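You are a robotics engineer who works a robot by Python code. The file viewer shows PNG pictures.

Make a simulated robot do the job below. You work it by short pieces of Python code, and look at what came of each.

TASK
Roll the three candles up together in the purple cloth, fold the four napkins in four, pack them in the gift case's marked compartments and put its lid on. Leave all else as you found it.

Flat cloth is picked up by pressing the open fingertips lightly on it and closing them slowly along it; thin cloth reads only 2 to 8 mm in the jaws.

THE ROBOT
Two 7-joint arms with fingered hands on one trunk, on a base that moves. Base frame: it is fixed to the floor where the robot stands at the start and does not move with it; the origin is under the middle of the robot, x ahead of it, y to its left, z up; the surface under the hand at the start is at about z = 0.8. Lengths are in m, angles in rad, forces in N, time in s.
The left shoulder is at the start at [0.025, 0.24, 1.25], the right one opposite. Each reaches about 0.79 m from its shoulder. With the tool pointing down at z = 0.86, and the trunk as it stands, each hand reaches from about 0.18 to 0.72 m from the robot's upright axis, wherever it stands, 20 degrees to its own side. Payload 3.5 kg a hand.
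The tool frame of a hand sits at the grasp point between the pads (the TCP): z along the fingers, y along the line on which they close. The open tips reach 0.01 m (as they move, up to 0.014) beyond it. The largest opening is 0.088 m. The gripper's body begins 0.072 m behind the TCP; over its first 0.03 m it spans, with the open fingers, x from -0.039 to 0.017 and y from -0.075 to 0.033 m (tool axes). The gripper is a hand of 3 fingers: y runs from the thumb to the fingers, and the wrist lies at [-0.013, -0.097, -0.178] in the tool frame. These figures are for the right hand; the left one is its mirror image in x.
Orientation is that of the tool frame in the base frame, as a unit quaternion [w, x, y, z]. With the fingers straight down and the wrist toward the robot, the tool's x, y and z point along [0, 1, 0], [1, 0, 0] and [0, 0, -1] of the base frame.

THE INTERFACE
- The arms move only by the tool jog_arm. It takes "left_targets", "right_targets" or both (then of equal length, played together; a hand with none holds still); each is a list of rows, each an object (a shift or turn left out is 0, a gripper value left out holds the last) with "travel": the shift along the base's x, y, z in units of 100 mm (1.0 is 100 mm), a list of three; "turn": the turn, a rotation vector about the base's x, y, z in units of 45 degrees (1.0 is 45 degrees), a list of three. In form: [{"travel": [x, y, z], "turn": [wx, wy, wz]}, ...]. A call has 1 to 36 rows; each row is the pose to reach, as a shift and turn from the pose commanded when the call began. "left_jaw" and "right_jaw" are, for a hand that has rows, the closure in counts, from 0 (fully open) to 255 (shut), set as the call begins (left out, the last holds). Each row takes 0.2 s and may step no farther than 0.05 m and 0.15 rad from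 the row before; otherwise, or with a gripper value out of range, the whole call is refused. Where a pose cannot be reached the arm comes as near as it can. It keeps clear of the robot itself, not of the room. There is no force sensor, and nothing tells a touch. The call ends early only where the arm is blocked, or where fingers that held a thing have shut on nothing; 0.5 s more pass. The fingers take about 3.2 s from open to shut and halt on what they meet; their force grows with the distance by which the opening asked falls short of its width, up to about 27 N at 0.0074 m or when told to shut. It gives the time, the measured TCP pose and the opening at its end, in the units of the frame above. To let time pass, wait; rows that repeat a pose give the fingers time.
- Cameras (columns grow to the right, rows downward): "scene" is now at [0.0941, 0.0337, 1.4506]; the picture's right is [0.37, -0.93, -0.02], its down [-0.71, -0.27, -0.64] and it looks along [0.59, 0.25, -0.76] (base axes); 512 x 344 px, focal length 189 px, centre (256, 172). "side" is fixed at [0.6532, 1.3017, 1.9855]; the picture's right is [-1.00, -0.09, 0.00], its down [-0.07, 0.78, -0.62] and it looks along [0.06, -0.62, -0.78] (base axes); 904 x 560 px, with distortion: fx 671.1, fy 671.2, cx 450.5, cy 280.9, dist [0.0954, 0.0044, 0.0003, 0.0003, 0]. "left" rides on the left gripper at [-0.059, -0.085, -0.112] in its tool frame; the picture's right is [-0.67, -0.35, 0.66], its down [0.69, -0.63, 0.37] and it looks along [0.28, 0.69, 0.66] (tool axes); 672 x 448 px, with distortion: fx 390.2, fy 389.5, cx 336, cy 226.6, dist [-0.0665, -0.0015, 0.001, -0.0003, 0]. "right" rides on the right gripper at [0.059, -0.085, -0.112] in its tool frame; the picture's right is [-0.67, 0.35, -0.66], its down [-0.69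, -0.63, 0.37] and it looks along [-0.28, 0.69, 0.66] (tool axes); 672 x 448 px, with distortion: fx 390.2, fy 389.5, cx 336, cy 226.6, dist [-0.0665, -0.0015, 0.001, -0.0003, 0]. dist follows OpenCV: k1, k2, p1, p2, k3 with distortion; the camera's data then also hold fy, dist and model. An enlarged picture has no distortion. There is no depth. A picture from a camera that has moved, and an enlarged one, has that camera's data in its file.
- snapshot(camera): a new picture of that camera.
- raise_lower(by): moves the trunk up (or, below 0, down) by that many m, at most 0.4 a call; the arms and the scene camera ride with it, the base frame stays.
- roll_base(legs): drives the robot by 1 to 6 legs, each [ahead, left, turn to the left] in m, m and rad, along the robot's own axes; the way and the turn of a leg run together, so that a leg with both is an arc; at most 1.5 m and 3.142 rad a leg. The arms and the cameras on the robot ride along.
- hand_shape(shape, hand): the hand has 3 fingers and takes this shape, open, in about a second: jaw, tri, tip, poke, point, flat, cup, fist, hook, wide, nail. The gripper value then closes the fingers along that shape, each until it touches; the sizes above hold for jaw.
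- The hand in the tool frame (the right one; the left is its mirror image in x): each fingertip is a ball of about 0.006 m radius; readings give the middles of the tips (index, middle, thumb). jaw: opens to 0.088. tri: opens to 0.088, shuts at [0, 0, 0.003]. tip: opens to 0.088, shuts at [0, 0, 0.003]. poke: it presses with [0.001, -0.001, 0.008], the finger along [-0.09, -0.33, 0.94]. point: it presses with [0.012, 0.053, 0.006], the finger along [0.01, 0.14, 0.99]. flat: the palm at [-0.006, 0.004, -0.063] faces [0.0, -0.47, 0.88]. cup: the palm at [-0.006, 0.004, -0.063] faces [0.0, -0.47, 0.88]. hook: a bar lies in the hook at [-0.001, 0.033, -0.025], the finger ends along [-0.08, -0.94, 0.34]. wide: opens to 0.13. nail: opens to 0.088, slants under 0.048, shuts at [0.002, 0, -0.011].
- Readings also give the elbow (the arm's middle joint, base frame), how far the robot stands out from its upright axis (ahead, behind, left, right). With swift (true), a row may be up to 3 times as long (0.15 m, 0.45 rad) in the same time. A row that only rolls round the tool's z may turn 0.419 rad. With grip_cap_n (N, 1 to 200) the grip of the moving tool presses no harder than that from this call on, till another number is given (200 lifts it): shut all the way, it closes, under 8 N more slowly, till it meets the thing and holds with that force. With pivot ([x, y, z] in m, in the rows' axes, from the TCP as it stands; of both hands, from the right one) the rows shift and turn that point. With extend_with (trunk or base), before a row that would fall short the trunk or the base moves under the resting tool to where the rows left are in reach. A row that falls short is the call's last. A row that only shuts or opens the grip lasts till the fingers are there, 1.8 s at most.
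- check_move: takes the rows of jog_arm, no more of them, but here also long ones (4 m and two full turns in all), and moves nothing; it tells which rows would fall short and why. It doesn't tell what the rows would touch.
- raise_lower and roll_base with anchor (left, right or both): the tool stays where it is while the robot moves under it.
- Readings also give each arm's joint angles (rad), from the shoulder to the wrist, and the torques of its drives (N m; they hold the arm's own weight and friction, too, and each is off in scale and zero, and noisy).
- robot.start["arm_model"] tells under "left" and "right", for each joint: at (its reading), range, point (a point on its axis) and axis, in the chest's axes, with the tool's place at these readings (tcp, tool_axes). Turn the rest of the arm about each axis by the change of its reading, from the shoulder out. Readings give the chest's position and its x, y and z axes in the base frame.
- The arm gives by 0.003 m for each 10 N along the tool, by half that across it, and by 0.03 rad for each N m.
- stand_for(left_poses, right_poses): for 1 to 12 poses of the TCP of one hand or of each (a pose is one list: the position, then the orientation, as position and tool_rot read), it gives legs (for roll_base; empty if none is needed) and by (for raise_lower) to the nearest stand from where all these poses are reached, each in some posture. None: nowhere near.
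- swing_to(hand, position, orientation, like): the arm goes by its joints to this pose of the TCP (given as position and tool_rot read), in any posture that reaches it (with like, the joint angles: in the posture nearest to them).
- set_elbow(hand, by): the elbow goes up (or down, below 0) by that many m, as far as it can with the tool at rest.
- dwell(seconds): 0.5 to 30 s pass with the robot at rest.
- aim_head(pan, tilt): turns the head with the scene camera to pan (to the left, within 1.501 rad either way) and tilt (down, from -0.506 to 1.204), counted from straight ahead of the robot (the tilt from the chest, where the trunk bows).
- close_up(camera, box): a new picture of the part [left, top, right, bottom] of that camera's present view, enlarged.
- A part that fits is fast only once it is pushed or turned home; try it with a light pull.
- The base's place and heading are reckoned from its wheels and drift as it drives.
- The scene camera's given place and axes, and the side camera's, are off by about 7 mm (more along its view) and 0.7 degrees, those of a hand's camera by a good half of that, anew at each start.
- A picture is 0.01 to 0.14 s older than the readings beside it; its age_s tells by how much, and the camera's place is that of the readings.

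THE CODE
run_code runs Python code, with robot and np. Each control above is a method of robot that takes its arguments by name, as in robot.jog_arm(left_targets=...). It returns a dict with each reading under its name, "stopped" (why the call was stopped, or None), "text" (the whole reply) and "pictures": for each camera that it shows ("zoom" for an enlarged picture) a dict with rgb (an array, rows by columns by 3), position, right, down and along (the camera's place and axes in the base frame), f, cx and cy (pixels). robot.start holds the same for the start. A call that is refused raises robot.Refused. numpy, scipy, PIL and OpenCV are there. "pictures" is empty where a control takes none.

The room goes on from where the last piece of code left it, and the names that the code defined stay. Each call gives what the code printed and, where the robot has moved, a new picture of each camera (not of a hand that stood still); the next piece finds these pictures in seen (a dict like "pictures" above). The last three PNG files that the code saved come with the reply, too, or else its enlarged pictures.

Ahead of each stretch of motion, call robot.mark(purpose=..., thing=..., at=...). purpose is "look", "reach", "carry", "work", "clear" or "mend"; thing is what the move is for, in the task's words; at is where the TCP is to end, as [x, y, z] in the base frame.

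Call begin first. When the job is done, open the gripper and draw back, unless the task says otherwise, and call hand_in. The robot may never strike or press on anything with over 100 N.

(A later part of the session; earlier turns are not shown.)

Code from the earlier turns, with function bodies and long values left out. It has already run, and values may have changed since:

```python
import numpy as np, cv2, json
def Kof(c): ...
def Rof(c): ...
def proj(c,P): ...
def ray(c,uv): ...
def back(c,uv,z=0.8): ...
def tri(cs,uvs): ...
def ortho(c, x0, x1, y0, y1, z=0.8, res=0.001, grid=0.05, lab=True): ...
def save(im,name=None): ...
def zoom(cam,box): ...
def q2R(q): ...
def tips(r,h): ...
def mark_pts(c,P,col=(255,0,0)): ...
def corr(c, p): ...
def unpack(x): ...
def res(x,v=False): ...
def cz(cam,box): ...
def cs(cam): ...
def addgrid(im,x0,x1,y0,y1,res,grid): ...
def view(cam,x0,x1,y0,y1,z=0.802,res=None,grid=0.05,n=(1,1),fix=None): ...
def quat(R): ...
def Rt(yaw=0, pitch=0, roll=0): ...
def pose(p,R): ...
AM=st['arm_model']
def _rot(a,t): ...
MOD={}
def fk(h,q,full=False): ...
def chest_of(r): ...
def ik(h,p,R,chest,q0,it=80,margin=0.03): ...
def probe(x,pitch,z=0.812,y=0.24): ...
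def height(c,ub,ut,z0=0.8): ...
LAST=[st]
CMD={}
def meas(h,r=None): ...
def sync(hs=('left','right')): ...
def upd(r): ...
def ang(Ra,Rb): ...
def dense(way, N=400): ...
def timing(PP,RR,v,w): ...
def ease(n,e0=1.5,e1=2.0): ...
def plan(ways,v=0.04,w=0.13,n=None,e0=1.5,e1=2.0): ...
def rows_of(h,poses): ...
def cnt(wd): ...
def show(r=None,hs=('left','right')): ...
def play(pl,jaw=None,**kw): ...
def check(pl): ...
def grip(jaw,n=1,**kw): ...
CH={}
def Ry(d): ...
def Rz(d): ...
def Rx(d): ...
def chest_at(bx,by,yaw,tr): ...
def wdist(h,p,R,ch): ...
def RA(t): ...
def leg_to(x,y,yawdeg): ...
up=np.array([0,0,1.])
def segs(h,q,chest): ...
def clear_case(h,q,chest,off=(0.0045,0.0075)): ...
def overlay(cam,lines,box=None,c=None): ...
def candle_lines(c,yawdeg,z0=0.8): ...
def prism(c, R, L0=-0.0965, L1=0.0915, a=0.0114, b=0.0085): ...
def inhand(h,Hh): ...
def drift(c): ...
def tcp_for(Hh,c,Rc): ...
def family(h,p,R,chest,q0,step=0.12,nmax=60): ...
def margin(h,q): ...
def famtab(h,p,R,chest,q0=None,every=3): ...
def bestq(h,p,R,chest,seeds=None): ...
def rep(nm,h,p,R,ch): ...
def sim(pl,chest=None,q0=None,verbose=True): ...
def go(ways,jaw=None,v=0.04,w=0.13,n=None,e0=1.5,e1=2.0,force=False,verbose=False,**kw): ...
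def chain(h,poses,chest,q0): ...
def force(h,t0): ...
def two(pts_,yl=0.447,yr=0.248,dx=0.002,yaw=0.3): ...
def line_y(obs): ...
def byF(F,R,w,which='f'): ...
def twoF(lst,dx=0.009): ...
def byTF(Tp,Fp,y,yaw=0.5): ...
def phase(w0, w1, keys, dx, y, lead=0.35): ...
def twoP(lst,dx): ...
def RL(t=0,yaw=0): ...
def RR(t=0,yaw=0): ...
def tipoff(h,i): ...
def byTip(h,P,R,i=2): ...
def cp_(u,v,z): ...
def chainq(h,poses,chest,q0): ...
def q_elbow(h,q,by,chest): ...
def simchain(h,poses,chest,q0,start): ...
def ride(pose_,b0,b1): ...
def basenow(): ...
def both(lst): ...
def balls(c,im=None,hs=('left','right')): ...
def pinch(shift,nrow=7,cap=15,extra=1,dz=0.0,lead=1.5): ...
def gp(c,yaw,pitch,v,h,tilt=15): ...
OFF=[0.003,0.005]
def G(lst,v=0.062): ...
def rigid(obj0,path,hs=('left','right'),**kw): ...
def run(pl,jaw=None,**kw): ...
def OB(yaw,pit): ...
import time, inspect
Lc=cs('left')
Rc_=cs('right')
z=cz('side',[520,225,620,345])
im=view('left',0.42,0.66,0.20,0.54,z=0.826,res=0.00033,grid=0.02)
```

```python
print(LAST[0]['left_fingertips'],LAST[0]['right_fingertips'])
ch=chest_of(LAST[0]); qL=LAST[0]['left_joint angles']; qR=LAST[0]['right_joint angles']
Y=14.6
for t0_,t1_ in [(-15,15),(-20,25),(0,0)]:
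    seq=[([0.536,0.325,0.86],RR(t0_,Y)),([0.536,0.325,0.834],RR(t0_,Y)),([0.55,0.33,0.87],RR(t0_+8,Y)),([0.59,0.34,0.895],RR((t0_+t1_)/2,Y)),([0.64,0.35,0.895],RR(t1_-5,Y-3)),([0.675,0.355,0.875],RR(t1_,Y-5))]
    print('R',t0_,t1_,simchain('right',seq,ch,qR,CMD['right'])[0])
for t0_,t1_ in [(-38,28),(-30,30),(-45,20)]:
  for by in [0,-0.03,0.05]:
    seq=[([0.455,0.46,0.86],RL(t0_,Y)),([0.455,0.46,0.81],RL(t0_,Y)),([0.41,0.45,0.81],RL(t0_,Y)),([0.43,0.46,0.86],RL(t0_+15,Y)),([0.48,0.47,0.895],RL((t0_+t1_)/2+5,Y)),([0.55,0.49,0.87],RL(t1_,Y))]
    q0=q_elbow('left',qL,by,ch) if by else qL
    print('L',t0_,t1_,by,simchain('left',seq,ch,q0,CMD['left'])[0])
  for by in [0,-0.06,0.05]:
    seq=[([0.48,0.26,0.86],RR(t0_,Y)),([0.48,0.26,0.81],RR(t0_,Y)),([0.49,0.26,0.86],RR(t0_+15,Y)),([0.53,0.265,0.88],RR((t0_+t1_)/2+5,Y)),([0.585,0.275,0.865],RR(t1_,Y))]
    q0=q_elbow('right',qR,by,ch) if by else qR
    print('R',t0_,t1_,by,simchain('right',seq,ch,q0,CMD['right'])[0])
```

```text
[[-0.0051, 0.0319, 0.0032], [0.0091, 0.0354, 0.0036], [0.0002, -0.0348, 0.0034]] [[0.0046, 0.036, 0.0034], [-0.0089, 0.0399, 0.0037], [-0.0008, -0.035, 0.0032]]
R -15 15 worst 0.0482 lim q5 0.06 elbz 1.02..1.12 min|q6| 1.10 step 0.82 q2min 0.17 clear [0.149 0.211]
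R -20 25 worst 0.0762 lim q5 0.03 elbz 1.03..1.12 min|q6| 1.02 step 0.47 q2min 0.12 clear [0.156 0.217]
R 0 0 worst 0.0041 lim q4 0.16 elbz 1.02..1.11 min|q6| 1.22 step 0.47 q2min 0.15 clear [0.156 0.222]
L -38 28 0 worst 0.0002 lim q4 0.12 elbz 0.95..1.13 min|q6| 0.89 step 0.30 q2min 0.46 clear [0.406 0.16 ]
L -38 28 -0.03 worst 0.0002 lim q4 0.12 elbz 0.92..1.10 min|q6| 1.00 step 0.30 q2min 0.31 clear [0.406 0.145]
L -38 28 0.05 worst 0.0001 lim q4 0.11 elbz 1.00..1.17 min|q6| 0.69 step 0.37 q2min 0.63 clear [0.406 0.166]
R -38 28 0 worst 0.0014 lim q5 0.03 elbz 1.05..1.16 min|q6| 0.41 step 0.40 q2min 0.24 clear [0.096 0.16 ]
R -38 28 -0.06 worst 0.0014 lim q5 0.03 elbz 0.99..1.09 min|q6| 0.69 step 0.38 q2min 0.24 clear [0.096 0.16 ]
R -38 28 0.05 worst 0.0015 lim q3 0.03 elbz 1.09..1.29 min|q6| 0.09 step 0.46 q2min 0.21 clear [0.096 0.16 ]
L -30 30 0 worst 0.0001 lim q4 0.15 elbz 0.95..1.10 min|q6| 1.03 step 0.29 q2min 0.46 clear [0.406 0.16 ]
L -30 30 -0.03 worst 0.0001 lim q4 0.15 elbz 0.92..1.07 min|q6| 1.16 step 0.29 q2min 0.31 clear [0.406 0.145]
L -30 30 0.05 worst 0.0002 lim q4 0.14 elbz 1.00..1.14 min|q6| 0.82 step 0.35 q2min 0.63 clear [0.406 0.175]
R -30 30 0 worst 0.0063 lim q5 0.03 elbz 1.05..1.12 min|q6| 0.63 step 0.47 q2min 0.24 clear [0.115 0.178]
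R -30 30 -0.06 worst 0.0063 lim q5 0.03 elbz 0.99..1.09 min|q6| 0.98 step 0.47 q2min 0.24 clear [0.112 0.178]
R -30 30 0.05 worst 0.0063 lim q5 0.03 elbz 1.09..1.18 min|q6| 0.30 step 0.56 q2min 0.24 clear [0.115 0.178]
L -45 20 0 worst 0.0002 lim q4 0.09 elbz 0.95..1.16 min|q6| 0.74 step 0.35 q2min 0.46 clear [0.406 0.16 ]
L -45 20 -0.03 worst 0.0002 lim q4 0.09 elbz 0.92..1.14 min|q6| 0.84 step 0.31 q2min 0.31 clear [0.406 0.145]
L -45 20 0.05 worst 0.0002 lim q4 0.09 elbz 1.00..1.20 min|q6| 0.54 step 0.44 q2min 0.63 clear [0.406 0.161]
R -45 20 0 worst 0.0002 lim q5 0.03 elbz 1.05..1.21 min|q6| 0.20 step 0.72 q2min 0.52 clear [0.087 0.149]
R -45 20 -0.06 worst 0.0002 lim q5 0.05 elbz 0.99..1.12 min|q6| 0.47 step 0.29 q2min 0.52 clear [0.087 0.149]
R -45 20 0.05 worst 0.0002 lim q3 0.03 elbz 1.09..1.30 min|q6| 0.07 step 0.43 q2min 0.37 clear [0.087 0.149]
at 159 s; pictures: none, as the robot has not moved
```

```python
def trial(h,seq,base,tr,by=0,start=None,q0=None):
    ch=chest_at(*base,tr); q=q0 if q0 is not None else LAST[0][h+'_joint angles']
    st_=ride(CMD[h],basenow(),base) if start is None else start
    q,e=ik(h,*st_,ch,q)
    if by: q=q_elbow(h,q,by,ch)
    return simchain(h,seq,ch,q,st_)
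for base in [(0.066,0.26,14),(0.03,0.25,14),(0.03,0.30,14),(0.04,0.28,20),(0.0,0.3,10)]:
  for tr in [-0.09,-0.14]:
    for t0_,t1_ in [(-38,28)]:
        seqL=[([0.455,0.46,0.86],RL(t0_,Y)),([0.455,0.46,0.81],RL(t0_,Y)),([0.41,0.45,0.81],RL(t0_,Y)),([0.43,0.46,0.86],RL(t0_+15,Y)),([0.48,0.47,0.895],RL((t0_+t1_)/2+5,Y)),([0.55,0.49,0.87],RL(t1_,Y))]
        seqR=[([0.48,0.26,0.86],RR(t0_,Y)),([0.48,0.26,0.81],RR(t0_,Y)),([0.49,0.26,0.86],RR(t0_+15,Y)),([0.53,0.265,0.88],RR((t0_+t1_)/2+5,Y)),([0.585,0.275,0.865],RR(t1_,Y))]
        print(base,tr,'L',trial('left',seqL,base,tr)[0])
        print(base,tr,'R',trial('right',seqR,base,tr,by=-0.06)[0])
```

```text
(0.066, 0.26, 14) -0.09 L worst 0.0002 lim q5 0.03 elbz 0.95..1.14 min|q6| 0.75 step 0.34 q2min 0.46 clear [0.378 0.168]
(0.066, 0.26, 14) -0.09 R worst 0.0002 lim q5 0.14 elbz 0.99..1.09 min|q6| 0.83 step 0.30 q2min 0.61 clear [0.095 0.16 ]
(0.066, 0.26, 14) -0.14 L worst 0.0002 lim q4 0.06 elbz 0.89..1.03 min|q6| 1.13 step 0.28 q2min 0.44 clear [0.378 0.144]
(0.066, 0.26, 14) -0.14 R worst 0.0002 lim q4 0.03 elbz 0.85..0.99 min|q6| 1.35 step 0.28 q2min 0.63 clear [0.047 0.075]
(0.03, 0.25, 14) -0.09 L worst 0.0144 lim q5 0.03 elbz 0.95..1.13 min|q6| 0.70 step 0.63 q2min 0.25 clear [0.375 0.168]
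(0.03, 0.25, 14) -0.09 R worst 0.0006 lim q5 0.05 elbz 0.99..1.09 min|q6| 0.79 step 0.37 q2min 0.30 clear [0.095 0.16 ]
(0.03, 0.25, 14) -0.14 L worst 0.0002 lim q4 0.18 elbz 0.89..1.04 min|q6| 1.11 step 0.29 q2min 0.43 clear [0.375 0.168]
(0.03, 0.25, 14) -0.14 R worst 0.0002 lim q4 0.14 elbz 0.92..1.04 min|q6| 1.08 step 0.26 q2min 0.60 clear [0.077 0.124]
(0.03, 0.3, 14) -0.09 L worst 0.0065 lim q5 0.03 elbz 0.95..1.13 min|q6| 0.80 step 0.49 q2min 0.23 clear [0.416 0.168]
(0.03, 0.3, 14) -0.09 R worst 0.0001 lim q5 0.06 elbz 0.99..1.09 min|q6| 0.71 step 0.29 q2min 0.55 clear [0.096 0.16 ]
(0.03, 0.3, 14) -0.14 L worst 0.0002 lim q4 0.17 elbz 0.89..1.04 min|q6| 1.15 step 0.28 q2min 0.41 clear [0.416 0.168]
(0.03, 0.3, 14) -0.14 R worst 0.0002 lim q4 0.09 elbz 0.92..1.03 min|q6| 1.04 step 0.25 q2min 0.73 clear [0.086 0.141]
(0.04, 0.28, 20) -0.09 L worst 0.0247 lim q5 0.03 elbz 0.95..1.14 min|q6| 0.71 step 0.62 q2min 0.11 clear [0.424 0.165]
(0.04, 0.28, 20) -0.09 R worst 0.0002 lim q5 0.13 elbz 0.99..1.10 min|q6| 0.74 step 0.30 q2min 0.71 clear [0.097 0.161]
(0.04, 0.28, 20) -0.14 L worst 0.0002 lim q5 0.17 elbz 0.89..1.06 min|q6| 1.08 step 0.34 q2min 0.30 clear [0.424 0.165]
(0.04, 0.28, 20) -0.14 R worst 0.0041 lim q4 0.03 elbz 0.80..0.97 min|q6| 1.59 step 0.43 q2min 0.22 clear [0.034 0.065]
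(0.0, 0.3, 10) -0.09 L worst 0.0202 lim q5 0.03 elbz 0.95..1.12 min|q6| 0.78 step 0.57 q2min 0.23 clear [0.401 0.165]
(0.0, 0.3, 10) -0.09 R worst 0.0323 lim q5 0.05 elbz 0.99..1.09 min|q6| 0.73 step 0.49 q2min 0.40 clear [0.096 0.161]
(0.0, 0.3, 10) -0.14 L worst 0.0002 lim q4 0.21 elbz 0.89..1.04 min|q6| 1.14 step 0.31 q2min 0.42 clear [0.401 0.165]
(0.0, 0.3, 10) -0.14 R worst 0.0009 lim q5 0.10 elbz 0.91..1.06 min|q6| 1.07 step 0.36 q2min 0.35 clear [0.088 0.142]
at 159 s; pictures: none, as the robot has not moved
```

```python
def TIPS(h,wd):
    s=1 if h=='right' else -1
    return np.array([[s*0.0048,wd/2+0.0055,0.0032],[-s*0.009,wd/2+0.0065,0.0035],[0,-wd/2-0.0062,0.0032]])
def level(h,R,wd=0.036):
    T=TIPS(h,wd)
    for k in range(3):
        z=(T@R.T)[:,2]; d=z[2]-min(z[0],z[1])
        a=np.degrees(d/(wd+0.012)); Ra=R@Rx(a); Rb=R@Rx(-a)
        f=lambda Q:abs((T@Q.T)[2,2]-(T@Q.T)[:2,2].min())
        R=Ra if f(Ra)<f(Rb) else Rb
    return R
def onsurf(h,xy,R,zs=0.80,wd=0.036,press=0.0015):
    # TCP such that the lowest tip presses the cloth that lies on height zs; xy = middle between thumb and lowest finger
    T=TIPS(h,wd)@R.T; i=int(np.argmin(T[:2,2])); m=(T[i]+T[2])/2
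    return (np.array([xy[0],xy[1],zs+0.0073-press])-m,R)
Y=16.0
Rl=level('left',RL(-15,Y),0.034)
pp=onsurf('left',(0.5375,0.326),Rl,0.8243,0.034); print(pp[0])
ways={'left':[(pp[0]+[-0.01,0.02,0.045],Rl),(pp[0]+up*0.012,Rl)],
      'right':[([0.475,0.22,0.905],Rt(12,-5,10)),([0.455,0.17,0.91],Rt(12,-5,10))]}
pl=plan(ways); sim(pl); print(check(pl)[:200])
seq=[pp,([0.555,0.33,0.875],RL(-8,14)),([0.595,0.338,0.903],RL(3,12)),([0.65,0.347,0.90],RL(15,11)),([0.685,0.353,0.88],RL(22,11))]
print(simchain('left',seq,chest_of(LAST[0]),sim.Q['left'][-1],pl['left'][-1])[0])
print(np.round(Rt(12,-5,10)[:,2],2), np.round(CMD['right'][1][:,2],2))
```

```text
[0.539  0.3262 0.8338]
left OK rows 15 worst 0.0 q [ 0.98  0.45 -0.98  1.71  1.1  -1.22  0.23] elbow [0.364 0.676 0.99 ] arm to case/table [0.335 0.161] limit 4 0.35 step 0.16
right BAD rows 15 worst 0.0001 q [ 0.71  1.36 -0.77  2.39  1.27 -1.28  1.47] elbow [ 0.246 -0.141  1.111] arm to case/table [0.193 0.251] limit 4 0.12 step 0.04
arms apart 0.072
every row is in reach
left fingertips at the last pose, as now bent (base frame): [[0.543, 0.295, 0.842], [0.556, 0.299, 0.846], [0.531, 0.356, 0.843]]
right fingertips at the last pose, as now bent (
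worst 0.0493 lim q4 0.16 elbz 0.98..1.12 min|q6| 1.19 step 0.75 q2min 0.09 clear [0.329 0.185]
[-0.12  0.15 -0.98] [-0.18  0.23 -0.96]
at 159 s; pictures: scene, right, left, side
```

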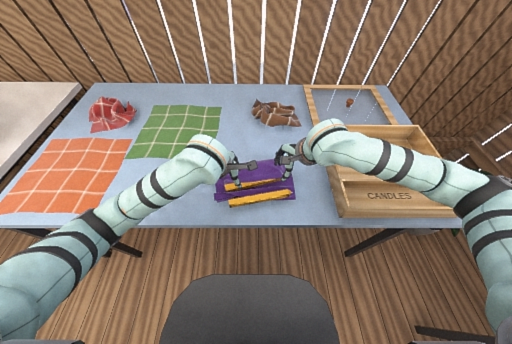

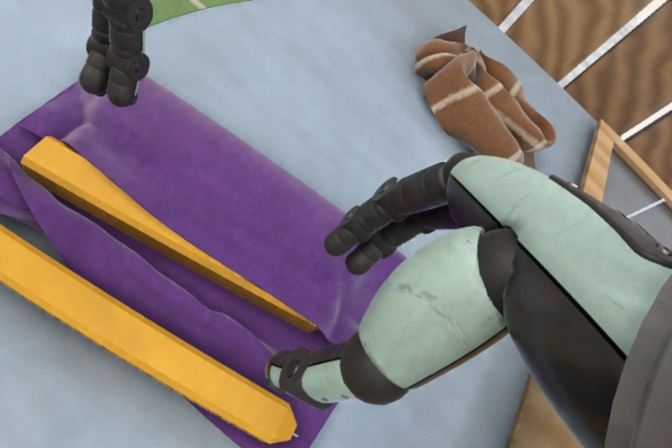

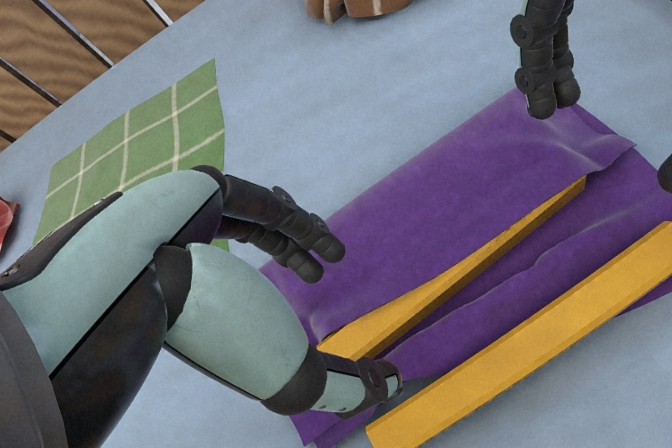

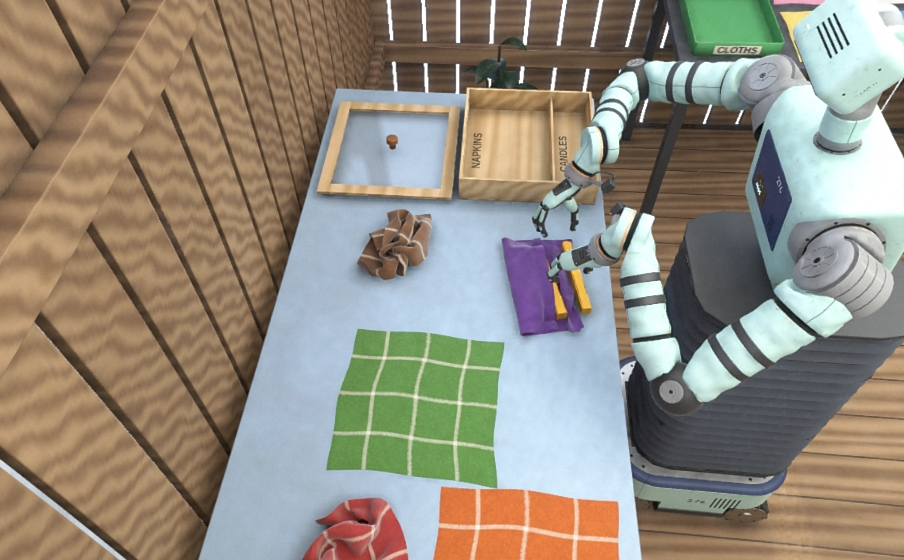

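```python
def chainQ(h,poses,chest,q0,start,v=0.06,w=0.25):
    old=CMD[h]; CMD[h]=start; pl=plan({h:poses},v=v,w=w)[h]; CMD[h]=old
    q=np.array(q0,float); Q=[]; worst=0
    for p,R in pl:
        q,e=ik(h,p,R,chest,q); worst=max(worst,e); Q.append(q)
    Q=np.array(Q); mg=np.minimum(Q-MOD[h]['lo'],MOD[h]['hi']-Q).min(0)
    cl=np.min([min(clear_case(h,q,chest,OFF)) for q in Q])
    return dict(worst=worst,mg=mg.min(),j=mg.argmin()+1,cl=cl,q6=np.abs(Q[:,5]).min(),q=Q[-1],end=pl[-1],Q=Q)
def evalstand(base,tr,SEQ,by):
    ch=chest_at(*base,tr); out={}; score=9
    for h in SEQ:
        st_=ride(CMD[h],basenow(),base); q,e=ik(h,*st_,ch,LAST[0][h+'_joint angles'])
        if by[h]: q=q_elbow(h,q,by[h],ch)
        o=[]
        for sq in SEQ[h]:
            r=chainQ(h,sq,ch,q,st_); q=r['q']; st_=r['end']
            s=min(r['mg'],(r['cl']-0.07)*6+0.15,r['q6']*0.5) if r['worst']<1e-3 else -r['worst']
            o.append('%.2f(q%d,%.2f)'%(s,r['j'],r['cl'])); score=min(score,s)
        out[h]=o
    return score,out
SEQ={'left':[[pp,([0.555,0.33,0.875],RL(-10,14)),([0.595,0.338,0.903],RL(-3,12)),([0.655,0.347,0.90],RL(5,11))],
             [([0.455,0.46,0.87],RL(-33,14)),([0.455,0.46,0.81],RL(-33,14)),([0.41,0.45,0.81],RL(-33,14)),([0.43,0.46,0.86],RL(-20,14)),([0.48,0.47,0.895],RL(0,14)),([0.55,0.49,0.87],RL(25,14))],
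             [([0.68,0.50,0.87],RL(-10,11)),([0.685,0.505,0.81],RL(-10,11)),([0.6,0.49,0.9],RL(-40,11)),([0.5,0.47,0.877],RL(-66,11))]],
     'right':[[([0.48,0.19,0.91],Rt(12,0,10)),([0.463,0.35,0.87],Rt(12,0,0)),([0.463,0.35,0.82],Rt(12,0,0)),([0.55,0.37,0.85],Rt(14,0,0))],
              [([0.48,0.26,0.87],RR(-33,8)),([0.48,0.26,0.81],RR(-33,8)),([0.49,0.26,0.86],RR(-20,8)),([0.53,0.265,0.88],RR(0,8)),([0.585,0.275,0.865],RR(25,8))],
              [([0.72,0.28,0.87],RR(-10,8)),([0.73,0.28,0.81],RR(-10,8)),([0.65,0.27,0.9],RR(-40,11)),([0.55,0.25,0.877],RR(-66,11))]]}
import itertools
t_=time.time(); rs=[]
for bx,by_,yw,tr in itertools.product([0.0,0.03],[0.27,0.31],[8,13],[-0.13,-0.16]):
    s,o=evalstand((bx,by_,yw),tr,SEQ,{'left':0,'right':-0.06}); rs.append((s,(bx,by_,yw,tr),o))
for r in sorted(rs,key=lambda a:-a[0]): print(round(r[0],2),r[1],r[2])
print(time.time()-t_)
```

```text
0.06 (0.03, 0.27, 8, -0.16) {'left': ['0.09(q6,0.12)', '0.07(q4,0.16)', '0.14(q4,0.17)'], 'right': ['0.06(q4,0.08)', '0.09(q5,0.10)', '0.11(q5,0.09)']}
0.03 (0.03, 0.31, 8, -0.16) {'left': ['0.09(q6,0.11)', '0.07(q4,0.16)', '0.14(q4,0.16)'], 'right': ['0.03(q4,0.06)', '0.09(q4,0.08)', '0.13(q5,0.09)']}
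-0.0 (0.03, 0.31, 8, -0.13) {'left': ['-0.00(q4,0.15)', '0.16(q4,0.17)', '0.23(q4,0.17)'], 'right': ['0.09(q4,0.08)', '0.03(q5,0.11)', '0.05(q5,0.09)']}
-0.01 (0.03, 0.27, 13, -0.16) {'left': ['-0.00(q6,0.13)', '0.14(q4,0.16)', '0.21(q4,0.17)'], 'right': ['-0.01(q4,0.02)', '-0.00(q4,0.04)', '0.17(q4,0.09)']}
-0.02 (0.0, 0.31, 8, -0.16) {'left': ['-0.02(q6,0.13)', '0.18(q4,0.15)', '0.16(q4,0.16)'], 'right': ['0.14(q4,0.07)', '0.04(q5,0.09)', '-0.01(q5,0.09)']}
-0.02 (0.03, 0.27, 13, -0.13) {'left': ['-0.02(q4,0.17)', '0.23(q4,0.17)', '-0.01(q4,0.17)'], 'right': ['0.05(q4,0.09)', '0.03(q5,0.12)', '0.05(q5,0.09)']}
-0.02 (0.03, 0.31, 13, -0.13) {'left': ['-0.02(q4,0.17)', '0.23(q4,0.17)', '-0.01(q4,0.17)'], 'right': ['0.03(q4,0.05)', '0.10(q4,0.07)', '0.16(q5,0.09)']}
-0.07 (0.03, 0.31, 13, -0.16) {'left': ['-0.01(q6,0.13)', '0.14(q4,0.16)', '0.20(q4,0.17)'], 'right': ['-0.01(q4,0.02)', '-0.07(q4,0.03)', '0.15(q4,0.09)']}
-0.23 (0.0, 0.27, 13, -0.13) {'left': ['-0.04(q4,0.18)', '-0.02(q4,0.16)', '-0.23(q4,0.04)'], 'right': ['0.16(q4,0.09)', '0.03(q5,0.12)', '-0.02(q3,0.09)']}
-0.24 (0.0, 0.31, 13, -0.13) {'left': ['-0.05(q4,0.18)', '-0.24(q4,0.12)', '-0.24(q4,0.03)'], 'right': ['0.13(q4,0.09)', '0.03(q5,0.11)', '-0.24(q4,0.00)']}
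-0.25 (0.03, 0.27, 8, -0.13) {'left': ['0.28(q4,0.15)', '0.16(q4,0.17)', '0.24(q4,0.17)'], 'right': ['0.12(q4,0.08)', '0.03(q5,0.12)', '-0.25(q4,0.00)']}
-0.25 (0.0, 0.27, 8, -0.13) {'left': ['-0.02(q4,0.17)', '-0.00(q4,0.17)', '-0.25(q5,0.02)'], 'right': ['0.23(q4,0.09)', '-0.00(q5,0.12)', '-0.03(q5,0.09)']}
-0.26 (0.0, 0.31, 8, -0.13) {'left': ['-0.03(q4,0.17)', '-0.01(q4,0.17)', '-0.26(q7,0.01)'], 'right': ['0.20(q4,0.10)', '0.03(q5,0.12)', '-0.03(q5,0.09)']}
-0.26 (0.0, 0.27, 13, -0.16) {'left': ['-0.03(q6,0.15)', '-0.26(q4,0.12)', '-0.02(q2,0.15)'], 'right': ['0.10(q4,0.07)', '0.08(q5,0.10)', '0.11(q5,0.09)']}
-0.26 (0.0, 0.31, 13, -0.16) {'left': ['-0.03(q6,0.14)', '-0.01(q6,0.14)', '-0.26(q4,0.06)'], 'right': ['0.07(q4,0.07)', '0.07(q5,0.09)', '0.10(q5,0.09)']}
-0.27 (0.0, 0.27, 8, -0.16) {'left': ['-0.01(q6,0.13)', '-0.27(q4,0.12)', '-0.02(q4,0.15)'], 'right': ['0.17(q4,0.08)', '0.03(q5,0.10)', '-0.02(q3,0.09)']}
5.15663743019104
at 159 s; pictures: none, as the robot has not moved
```

```python
def mkSEQ(a,b,dy):
  return {'left':[[pp,([0.555,0.33,0.875],RL(-14,14)),([0.595,0.338,0.903],RL(-10,14)),([0.65,0.347,0.90],RL(-3,14))],
             [([0.455,0.46,0.87],RL(a,14+dy)),([0.455,0.46,0.81],RL(a,14+dy)),([0.415,0.45,0.81],RL(a,14+dy)),([0.44,0.46,0.86],RL(a+8,14+dy)),([0.50,0.47,0.895],RL((a+b)/2,14+dy)),([0.57,0.49,0.87],RL(b,14+dy))],
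             [([0.67,0.50,0.87],RL(-15,11+dy)),([0.68,0.505,0.81],RL(-15,11+dy)),([0.6,0.49,0.9],RL(-40,11+dy)),([0.52,0.47,0.877],RL(-62,11+dy))]],
     'right':[[([0.49,0.20,0.91],Rt(12,0,0)),([0.463,0.35,0.87],Rt(12,-5,0)),([0.463,0.35,0.82],Rt(12,-5,0)),([0.57,0.37,0.85],Rt(14,0,0))],
              [([0.48,0.26,0.87],RR(a,8-dy)),([0.48,0.26,0.81],RR(a,8-dy)),([0.49,0.26,0.86],RR(a+8,8-dy)),([0.54,0.265,0.88],RR((a+b)/2,8-dy)),([0.60,0.275,0.865],RR(b,8-dy))],
              [([0.72,0.28,0.87],RR(-15,8-dy)),([0.73,0.28,0.81],RR(-15,8-dy)),([0.65,0.27,0.9],RR(-40,11-dy)),([0.57,0.25,0.877],RR(-62,11-dy))]]}
rs=[]
for (a,b,dy) in [(-28,14,0),(-28,14,12)]:
  SEQ=mkSEQ(a,b,dy)
  for bx,by_,yw,tr in itertools.product([0.02,0.04,0.06],[0.26,0.30],[6,11],[-0.11,-0.13,-0.15]):
    s,o=evalstand((bx,by_,yw),tr,SEQ,{'left':0,'right':-0.06}); rs.append((s,(a,b,dy),(bx,by_,yw,tr),o))
for r in sorted(rs,key=lambda a:-a[0])[:12]: print(round(r[0],2),r[1],r[2],r[3])
print('here',evalstand(basenow(),-0.09,mkSEQ(-28,14,0),{'left':0,'right':0}))
print({k:np.round(v[0],3).tolist() for k,v in CH.items()})
```

```text
0.24 (-28, 14, 12) (0.02, 0.26, 11, -0.11) {'left': ['0.33(q4,0.19)', '0.29(q4,0.19)', '0.35(q4,0.17)'], 'right': ['0.24(q4,0.10)', '0.28(q4,0.13)', '0.26(q4,0.11)']}
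0.19 (-28, 14, 12) (0.02, 0.26, 11, -0.13) {'left': ['0.28(q4,0.17)', '0.22(q4,0.19)', '0.34(q4,0.17)'], 'right': ['0.19(q4,0.08)', '0.22(q4,0.12)', '0.34(q4,0.11)']}
0.17 (-28, 14, 12) (0.02, 0.3, 11, -0.11) {'left': ['0.21(q4,0.19)', '0.29(q4,0.19)', '0.36(q4,0.17)'], 'right': ['0.17(q4,0.09)', '0.22(q4,0.12)', '0.27(q4,0.11)']}
0.17 (-28, 14, 0) (0.02, 0.3, 6, -0.15) {'left': ['0.17(q6,0.13)', '0.18(q4,0.17)', '0.24(q4,0.17)'], 'right': ['0.17(q4,0.07)', '0.23(q4,0.10)', '0.19(q4,0.10)']}
0.17 (-28, 14, 0) (0.04, 0.26, 11, -0.11) {'left': ['0.32(q4,0.18)', '0.30(q4,0.18)', '0.32(q4,0.17)'], 'right': ['0.17(q4,0.09)', '0.23(q5,0.13)', '0.21(q5,0.10)']}
0.17 (-28, 14, 12) (0.04, 0.26, 11, -0.11) {'left': ['0.32(q4,0.18)', '0.22(q4,0.19)', '0.34(q4,0.17)'], 'right': ['0.17(q4,0.09)', '0.21(q4,0.13)', '0.28(q4,0.11)']}
0.16 (-28, 14, 12) (0.04, 0.3, 6, -0.11) {'left': ['0.33(q4,0.16)', '0.16(q4,0.19)', '0.28(q4,0.17)'], 'right': ['0.19(q4,0.09)', '0.23(q4,0.13)', '0.26(q4,0.11)']}
0.16 (-28, 14, 0) (0.02, 0.26, 11, -0.13) {'left': ['0.28(q4,0.17)', '0.31(q4,0.18)', '0.16(q4,0.17)'], 'right': ['0.19(q4,0.08)', '0.26(q4,0.12)', '0.16(q4,0.10)']}
0.16 (-28, 14, 0) (0.06, 0.26, 6, -0.11) {'left': ['0.32(q4,0.15)', '0.16(q4,0.18)', '0.25(q4,0.17)'], 'right': ['0.16(q4,0.09)', '0.22(q5,0.13)', '0.18(q5,0.10)']}
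0.16 (-28, 14, 12) (0.04, 0.26, 6, -0.11) {'left': ['0.32(q4,0.16)', '0.16(q4,0.19)', '0.27(q4,0.17)'], 'right': ['0.23(q4,0.10)', '0.29(q4,0.13)', '0.24(q4,0.11)']}
0.16 (-28, 14, 12) (0.02, 0.3, 6, -0.13) {'left': ['0.29(q4,0.15)', '0.16(q4,0.19)', '0.28(q4,0.17)'], 'right': ['0.22(q4,0.09)', '0.24(q4,0.12)', '0.33(q4,0.11)']}
0.15 (-28, 14, 0) (0.02, 0.26, 11, -0.15) {'left': ['0.17(q6,0.15)', '0.26(q4,0.17)', '0.32(q4,0.17)'], 'right': ['0.15(q4,0.08)', '0.21(q4,0.11)', '0.32(q4,0.10)']}
here (np.float64(-0.1981413932686641), {'left': ['0.39(q4,0.16)', '0.17(q4,0.18)', '0.27(q4,0.17)'], 'right': ['0.17(q4,0.14)', '0.03(q5,0.13)', '-0.20(q5,0.00)']})
{-0.29: [0.106, 0.002, 0.931], -0.18: [0.048, 0.002, 1.062], 0: [-0.015, 0.002, 1.251], -0.16: [0.039, 0.002, 1.086], -0.09: [0.011, 0.001, 1.16]}
at 159 s; pictures: none, as the robot has not moved
```

```python
ways={'left':[([0.515,0.39,0.885],Rz(-35)@Rt(0,5,-5)),(pp[0]+[-0.005,0.012,0.035],Rl),(pp[0]+up*0.012,Rl)],
      'right':[([0.505,0.23,0.91],Rt(12,-3,8)),([0.50,0.19,0.91],Rt(12,0,3))]}
pl=plan(ways); sim(pl)
def apart(pl):
    ch=chest_of(LAST[0]); o=[]
    for i in range(1,len(sim.Q['left'])):
        S_=[]
        for h in ('left','right'):
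            P=segs(h,sim.Q[h][i],ch); p,R=pl[h][i-1]
            cam=p+R@np.array([0.059 if h=='right' else -0.059,-0.085,-0.112])
            S_.append(np.r_[np.linspace(P[3],P[5],8),P[6:7],[cam],[p+R@[0,0,-0.08]],[p+R@[0,0.04,-0.04]],[p]])
        o.append(np.linalg.norm(S_[0][:,None]-S_[1][None],axis=2).min())
    return np.round(o,3)
print(apart(pl))
if sim.ok and apart(pl).min()>0.07:
    robot.mark(purpose='mend',thing='purple cloth',at=[float(v) for v in pp[0]])
    run(pl,{'left':0.034,'right':0.036}); show()
    print(LAST[0]['left_fingertips'])
    c=cs('left'); p,R=pp; T=TIPS('left',0.034)@R.T+p
    save(overlay('left',[t-up*0.006 for t in T]+[t-up*0.006+up*0.012 for t in T],c=c))
```

```text
left OK rows 15 worst 0.0 q [ 1.    0.46 -1.01  1.71  1.1  -1.2   0.24] elbow [0.367 0.679 0.996] arm to case/table [0.335 0.161] limit 4 0.36 step 0.18
right OK rows 15 worst 0.0002 q [ 0.84  1.19 -0.86  2.3   1.16 -1.48  1.55] elbow [ 0.289 -0.112  1.085] arm to case/table [0.193 0.252] limit 4 0.21 step 0.02
arms apart 0.071
[0.071 0.081 0.092 0.104 0.115 0.127 0.128 0.125 0.121 0.118 0.114 0.11  0.106 0.106 0.107]
left OK rows 15 worst 0.0 q [ 1.    0.46 -1.01  1.71  1.1  -1.2   0.24] elbow [0.367 0.679 0.996] arm to case/table [0.335 0.161] limit 4 0.36 step 0.18
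right OK rows 15 worst 0.0002 q [ 0.84  1.19 -0.86  2.3   1.16 -1.48  1.55] elbow [ 0.289 -0.112  1.085] arm to case/table [0.193 0.252] limit 4 0.21 step 0.02
arms apart 0.071
left p [0.5389 0.3262 0.8463] err mm [-0.1  0.   0.5] ang 0.2 w 0.0346 elb [0.366, 0.68, 0.996] q [1.004, 0.459, -1.011, 1.717, 1.101, -1.206, 0.257]
right p [0.5003 0.1897 0.9099] err mm [ 0.3 -0.3 -0.1] ang 0.2 w 0.0356 elb [0.286, -0.111, 1.089] q [0.84, 1.196, -0.859, 2.309, 1.168, -1.473, 1.546]
t 163.3 base [0.0607, 0.3733, 0.009] chest [0.0721, 0.372, 1.1606] [0.9916, 0.01, -0.1286] trunk [-0.237, 0.217]
[[-0.0053, 0.0227, 0.0033], [0.0088, 0.0228, 0.0028], [0.001, -0.0245, 0.002]]
at 163 s; pictures: scene, right, left, side, im105.png
```

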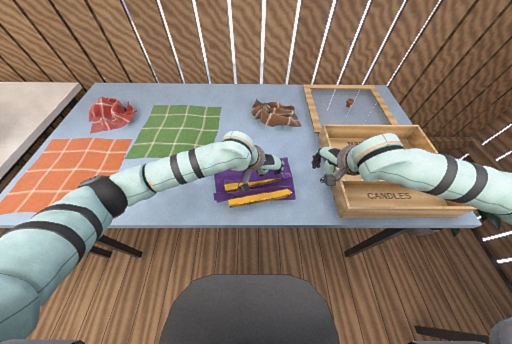

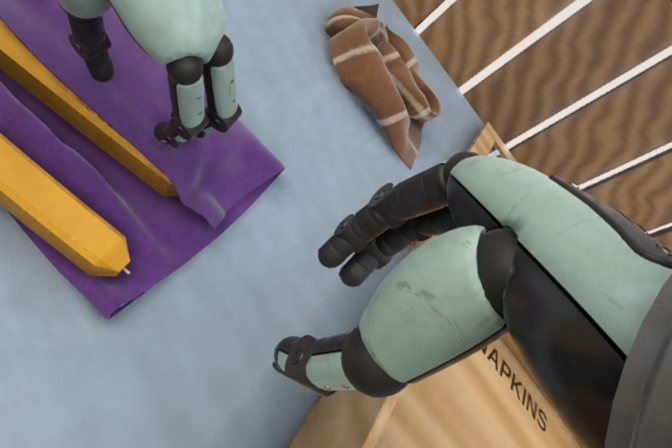

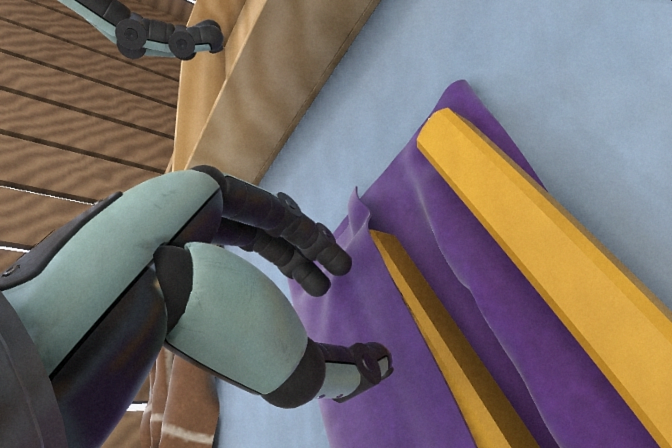

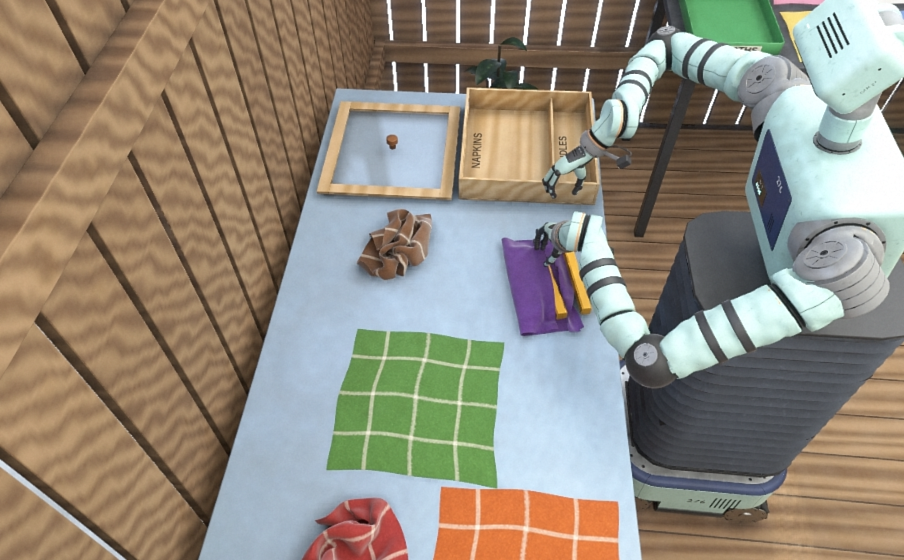

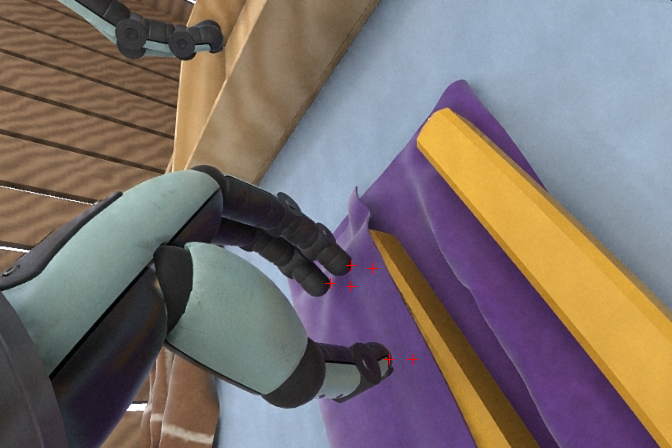

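```python
t0=np.array(LAST[0]['left_joint torques'])
go({'left':[(pp[0]-up*0.0003,Rl)]},v=0.01)
print(force('left',t0).round(1), meas('left')[0].round(4), LAST[0]['left_fingertips'])
```

```text
[-0.1  0.4  0.2] [0.5391 0.3263 0.8335] [[-0.0053, 0.0227, 0.0033], [0.0088, 0.0228, 0.0028], [0.001, -0.0245, 0.002]]
at 164 s; pictures: scene, left, side
```

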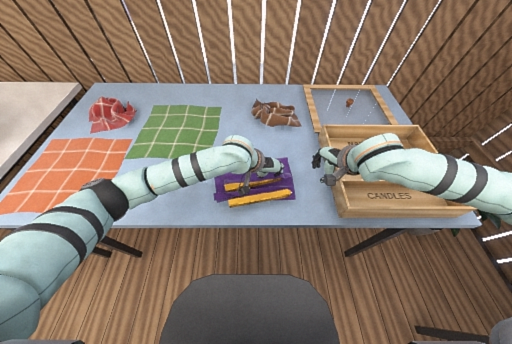

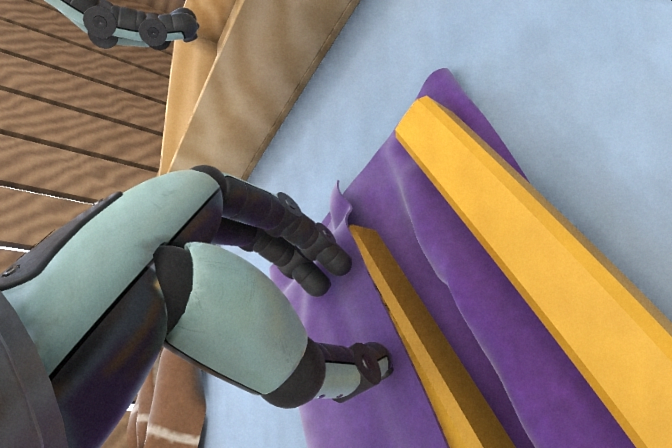

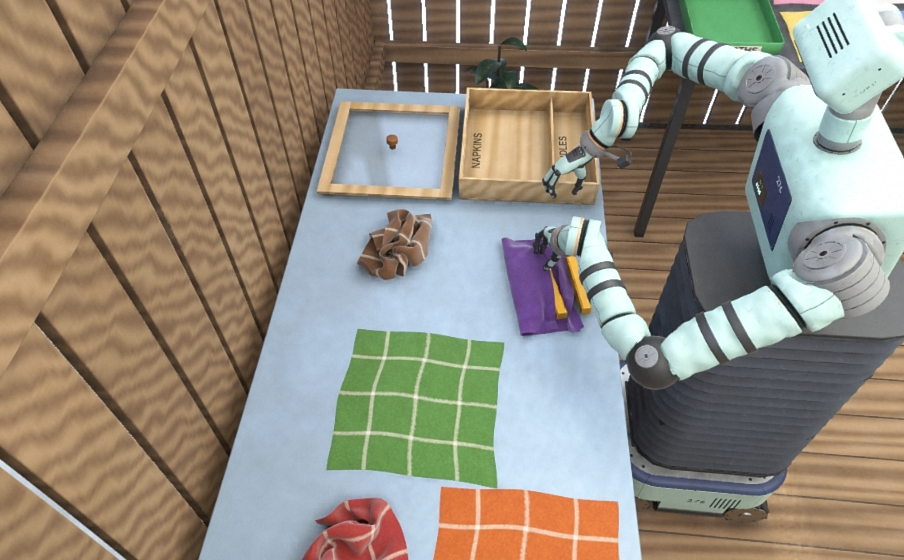

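```python
go({'left':[(pp[0]-up*0.0023,Rl)]},v=0.01)
print(force('left',t0).round(1), meas('left')[0].round(4), LAST[0]['left_fingertips'])
z=cz('left',[280,170,460,420]); save(z['rgb'])
```

```text
[-0.3  1.4  2.8] [0.539  0.3265 0.8328] [[-0.0053, 0.0227, 0.0033], [0.0088, 0.0228, 0.0028], [0.001, -0.0245, 0.002]]
at 165 s; pictures: scene, side, im106.png
```

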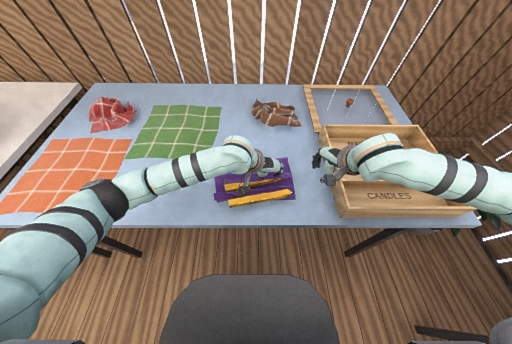

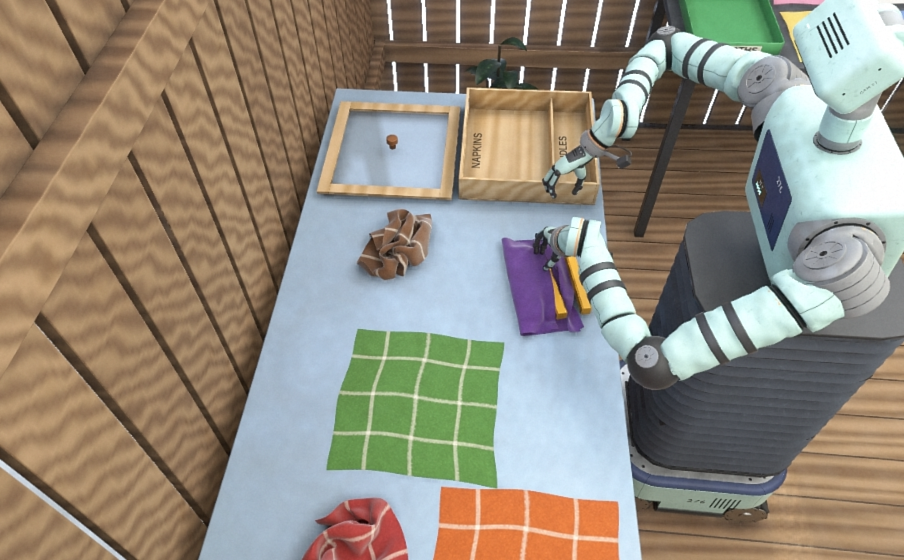

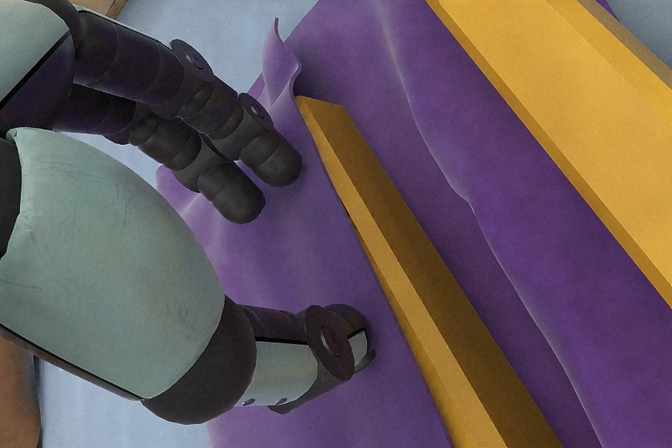

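```python
pinch({'left':[0,0,0]},nrow=6,extra=0)
print(LAST[0]['left_fingertips'], force('left',t0).round(1))
robot.mark(purpose='mend',thing='purple cloth',at=[0.595,0.338,0.90])
go({'left':[([0.543,0.327,0.85],Rl),([0.56,0.331,0.88],RL(-14,14)),([0.595,0.338,0.90],RL(-10,14))]},v=0.025)
show()
```

```text
[[-0.0047, 0.0022, 0.0028], [0.0111, -0.0012, 0.0037], [0.001, -0.0071, 0.0028]] [-1.1  1.   4.3]
left p [0.595  0.3379 0.9002] err mm [ 0.  -0.1  0.2] ang 0.2 w 0.0 elb [0.3971, 0.669, 1.047] q [1.185, 0.473, -0.937, 1.494, 1.47, -1.251, 0.052]
right p [0.4994 0.1899 0.9103] err mm [-0.6 -0.1  0.3] ang 0.2 w 0.0356 elb [0.286, -0.112, 1.089] q [0.838, 1.197, -0.859, 2.314, 1.168, -1.475, 1.552]
t 169.7 base [0.0607, 0.3733, 0.009] chest [0.0723, 0.372, 1.1606] [0.9916, 0.01, -0.1288] trunk [-0.237, 0.217]
at 170 s; pictures: scene, left, side
```

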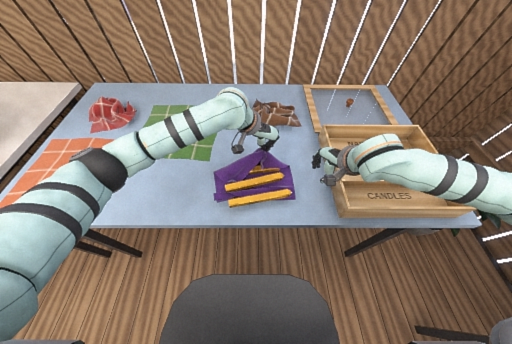

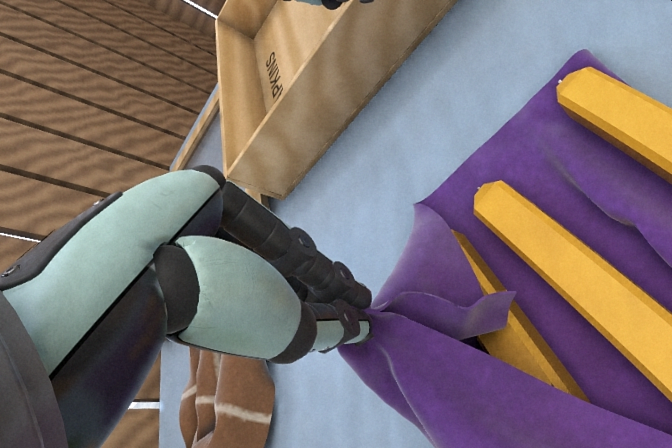

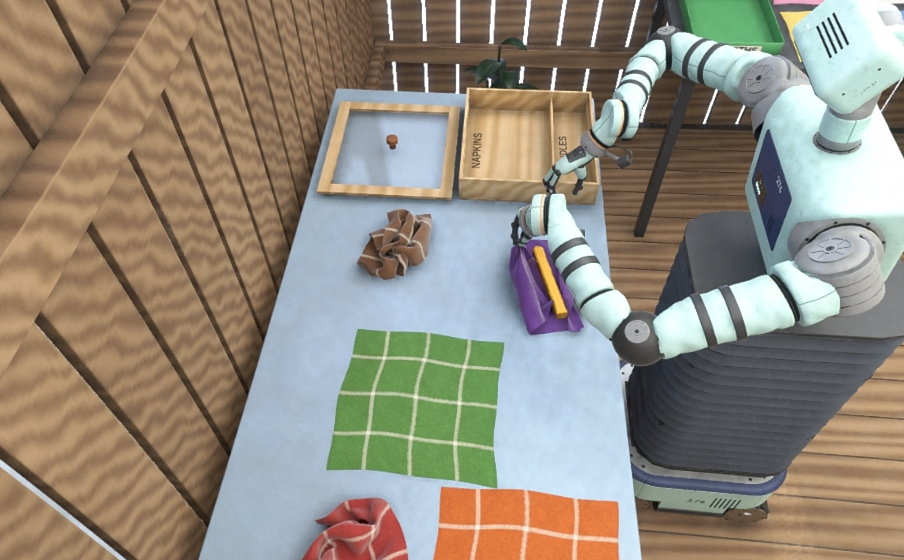

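```python
z=cz('scene',[200,135,310,215]); save(z['rgb'])
z=cz('side',[480,215,620,345]); save(z['rgb'])
save(cs('right')['rgb'])
```

```text
at 170 s; pictures: im107.png, im108.png, im109.png
```

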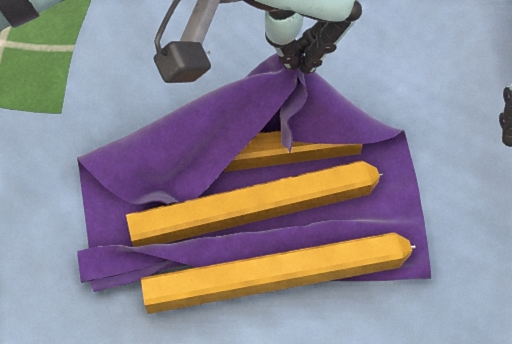

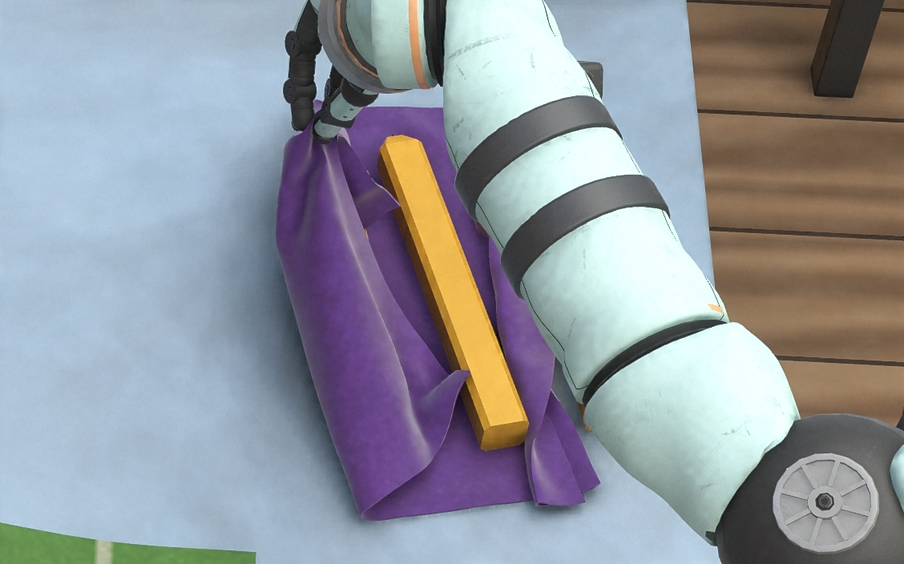

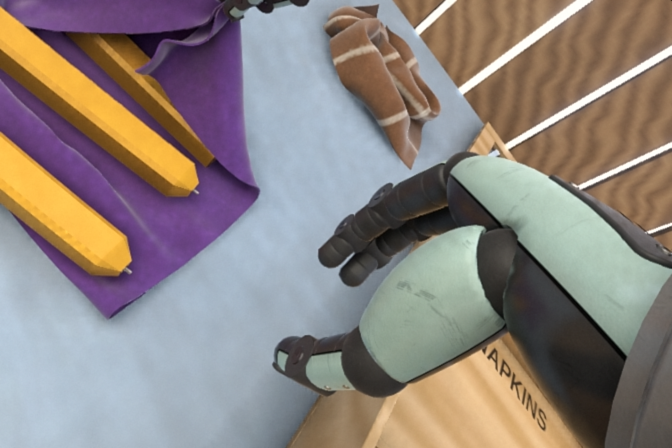

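```python
zs=cz('scene',[200,135,310,215]); zd=drift(cz('side',[480,215,620,345])); cr=cs('right'); cl=cs('left')
print('right corner',tri([zs,zd,cr,cl],[(290,151),(399,207),(137,71),(516,292)]))
print('right corner',tri([cr,cl],[(137,71),(516,292)]))
print('left corner',tri([zs,zd],[(176,202),(469,371)]))
z1=cz('scene',[215,160,265,195]); save(z1['rgb'])
z2=cz('side',[520,280,580,340]); save(z2['rgb'])
z3=cz('left',[360,220,600,400]); save(z3['rgb'])
```

```text
right corner (array([0.5539, 0.3438, 0.8411]), [0.0005495695385962513, 0.0014571818747847578, 0.001075615280640122, 0.0008514192510348348])
right corner (array([0.5531, 0.3441, 0.8407]), [0.00011208330494240976, 0.00011208330494245622])
left corner (array([0.5181, 0.43  , 0.822 ]), [0.0006831429691999691, 0.000683142969199888])
at 170 s; pictures: im110.png, im111.png, im112.png
```

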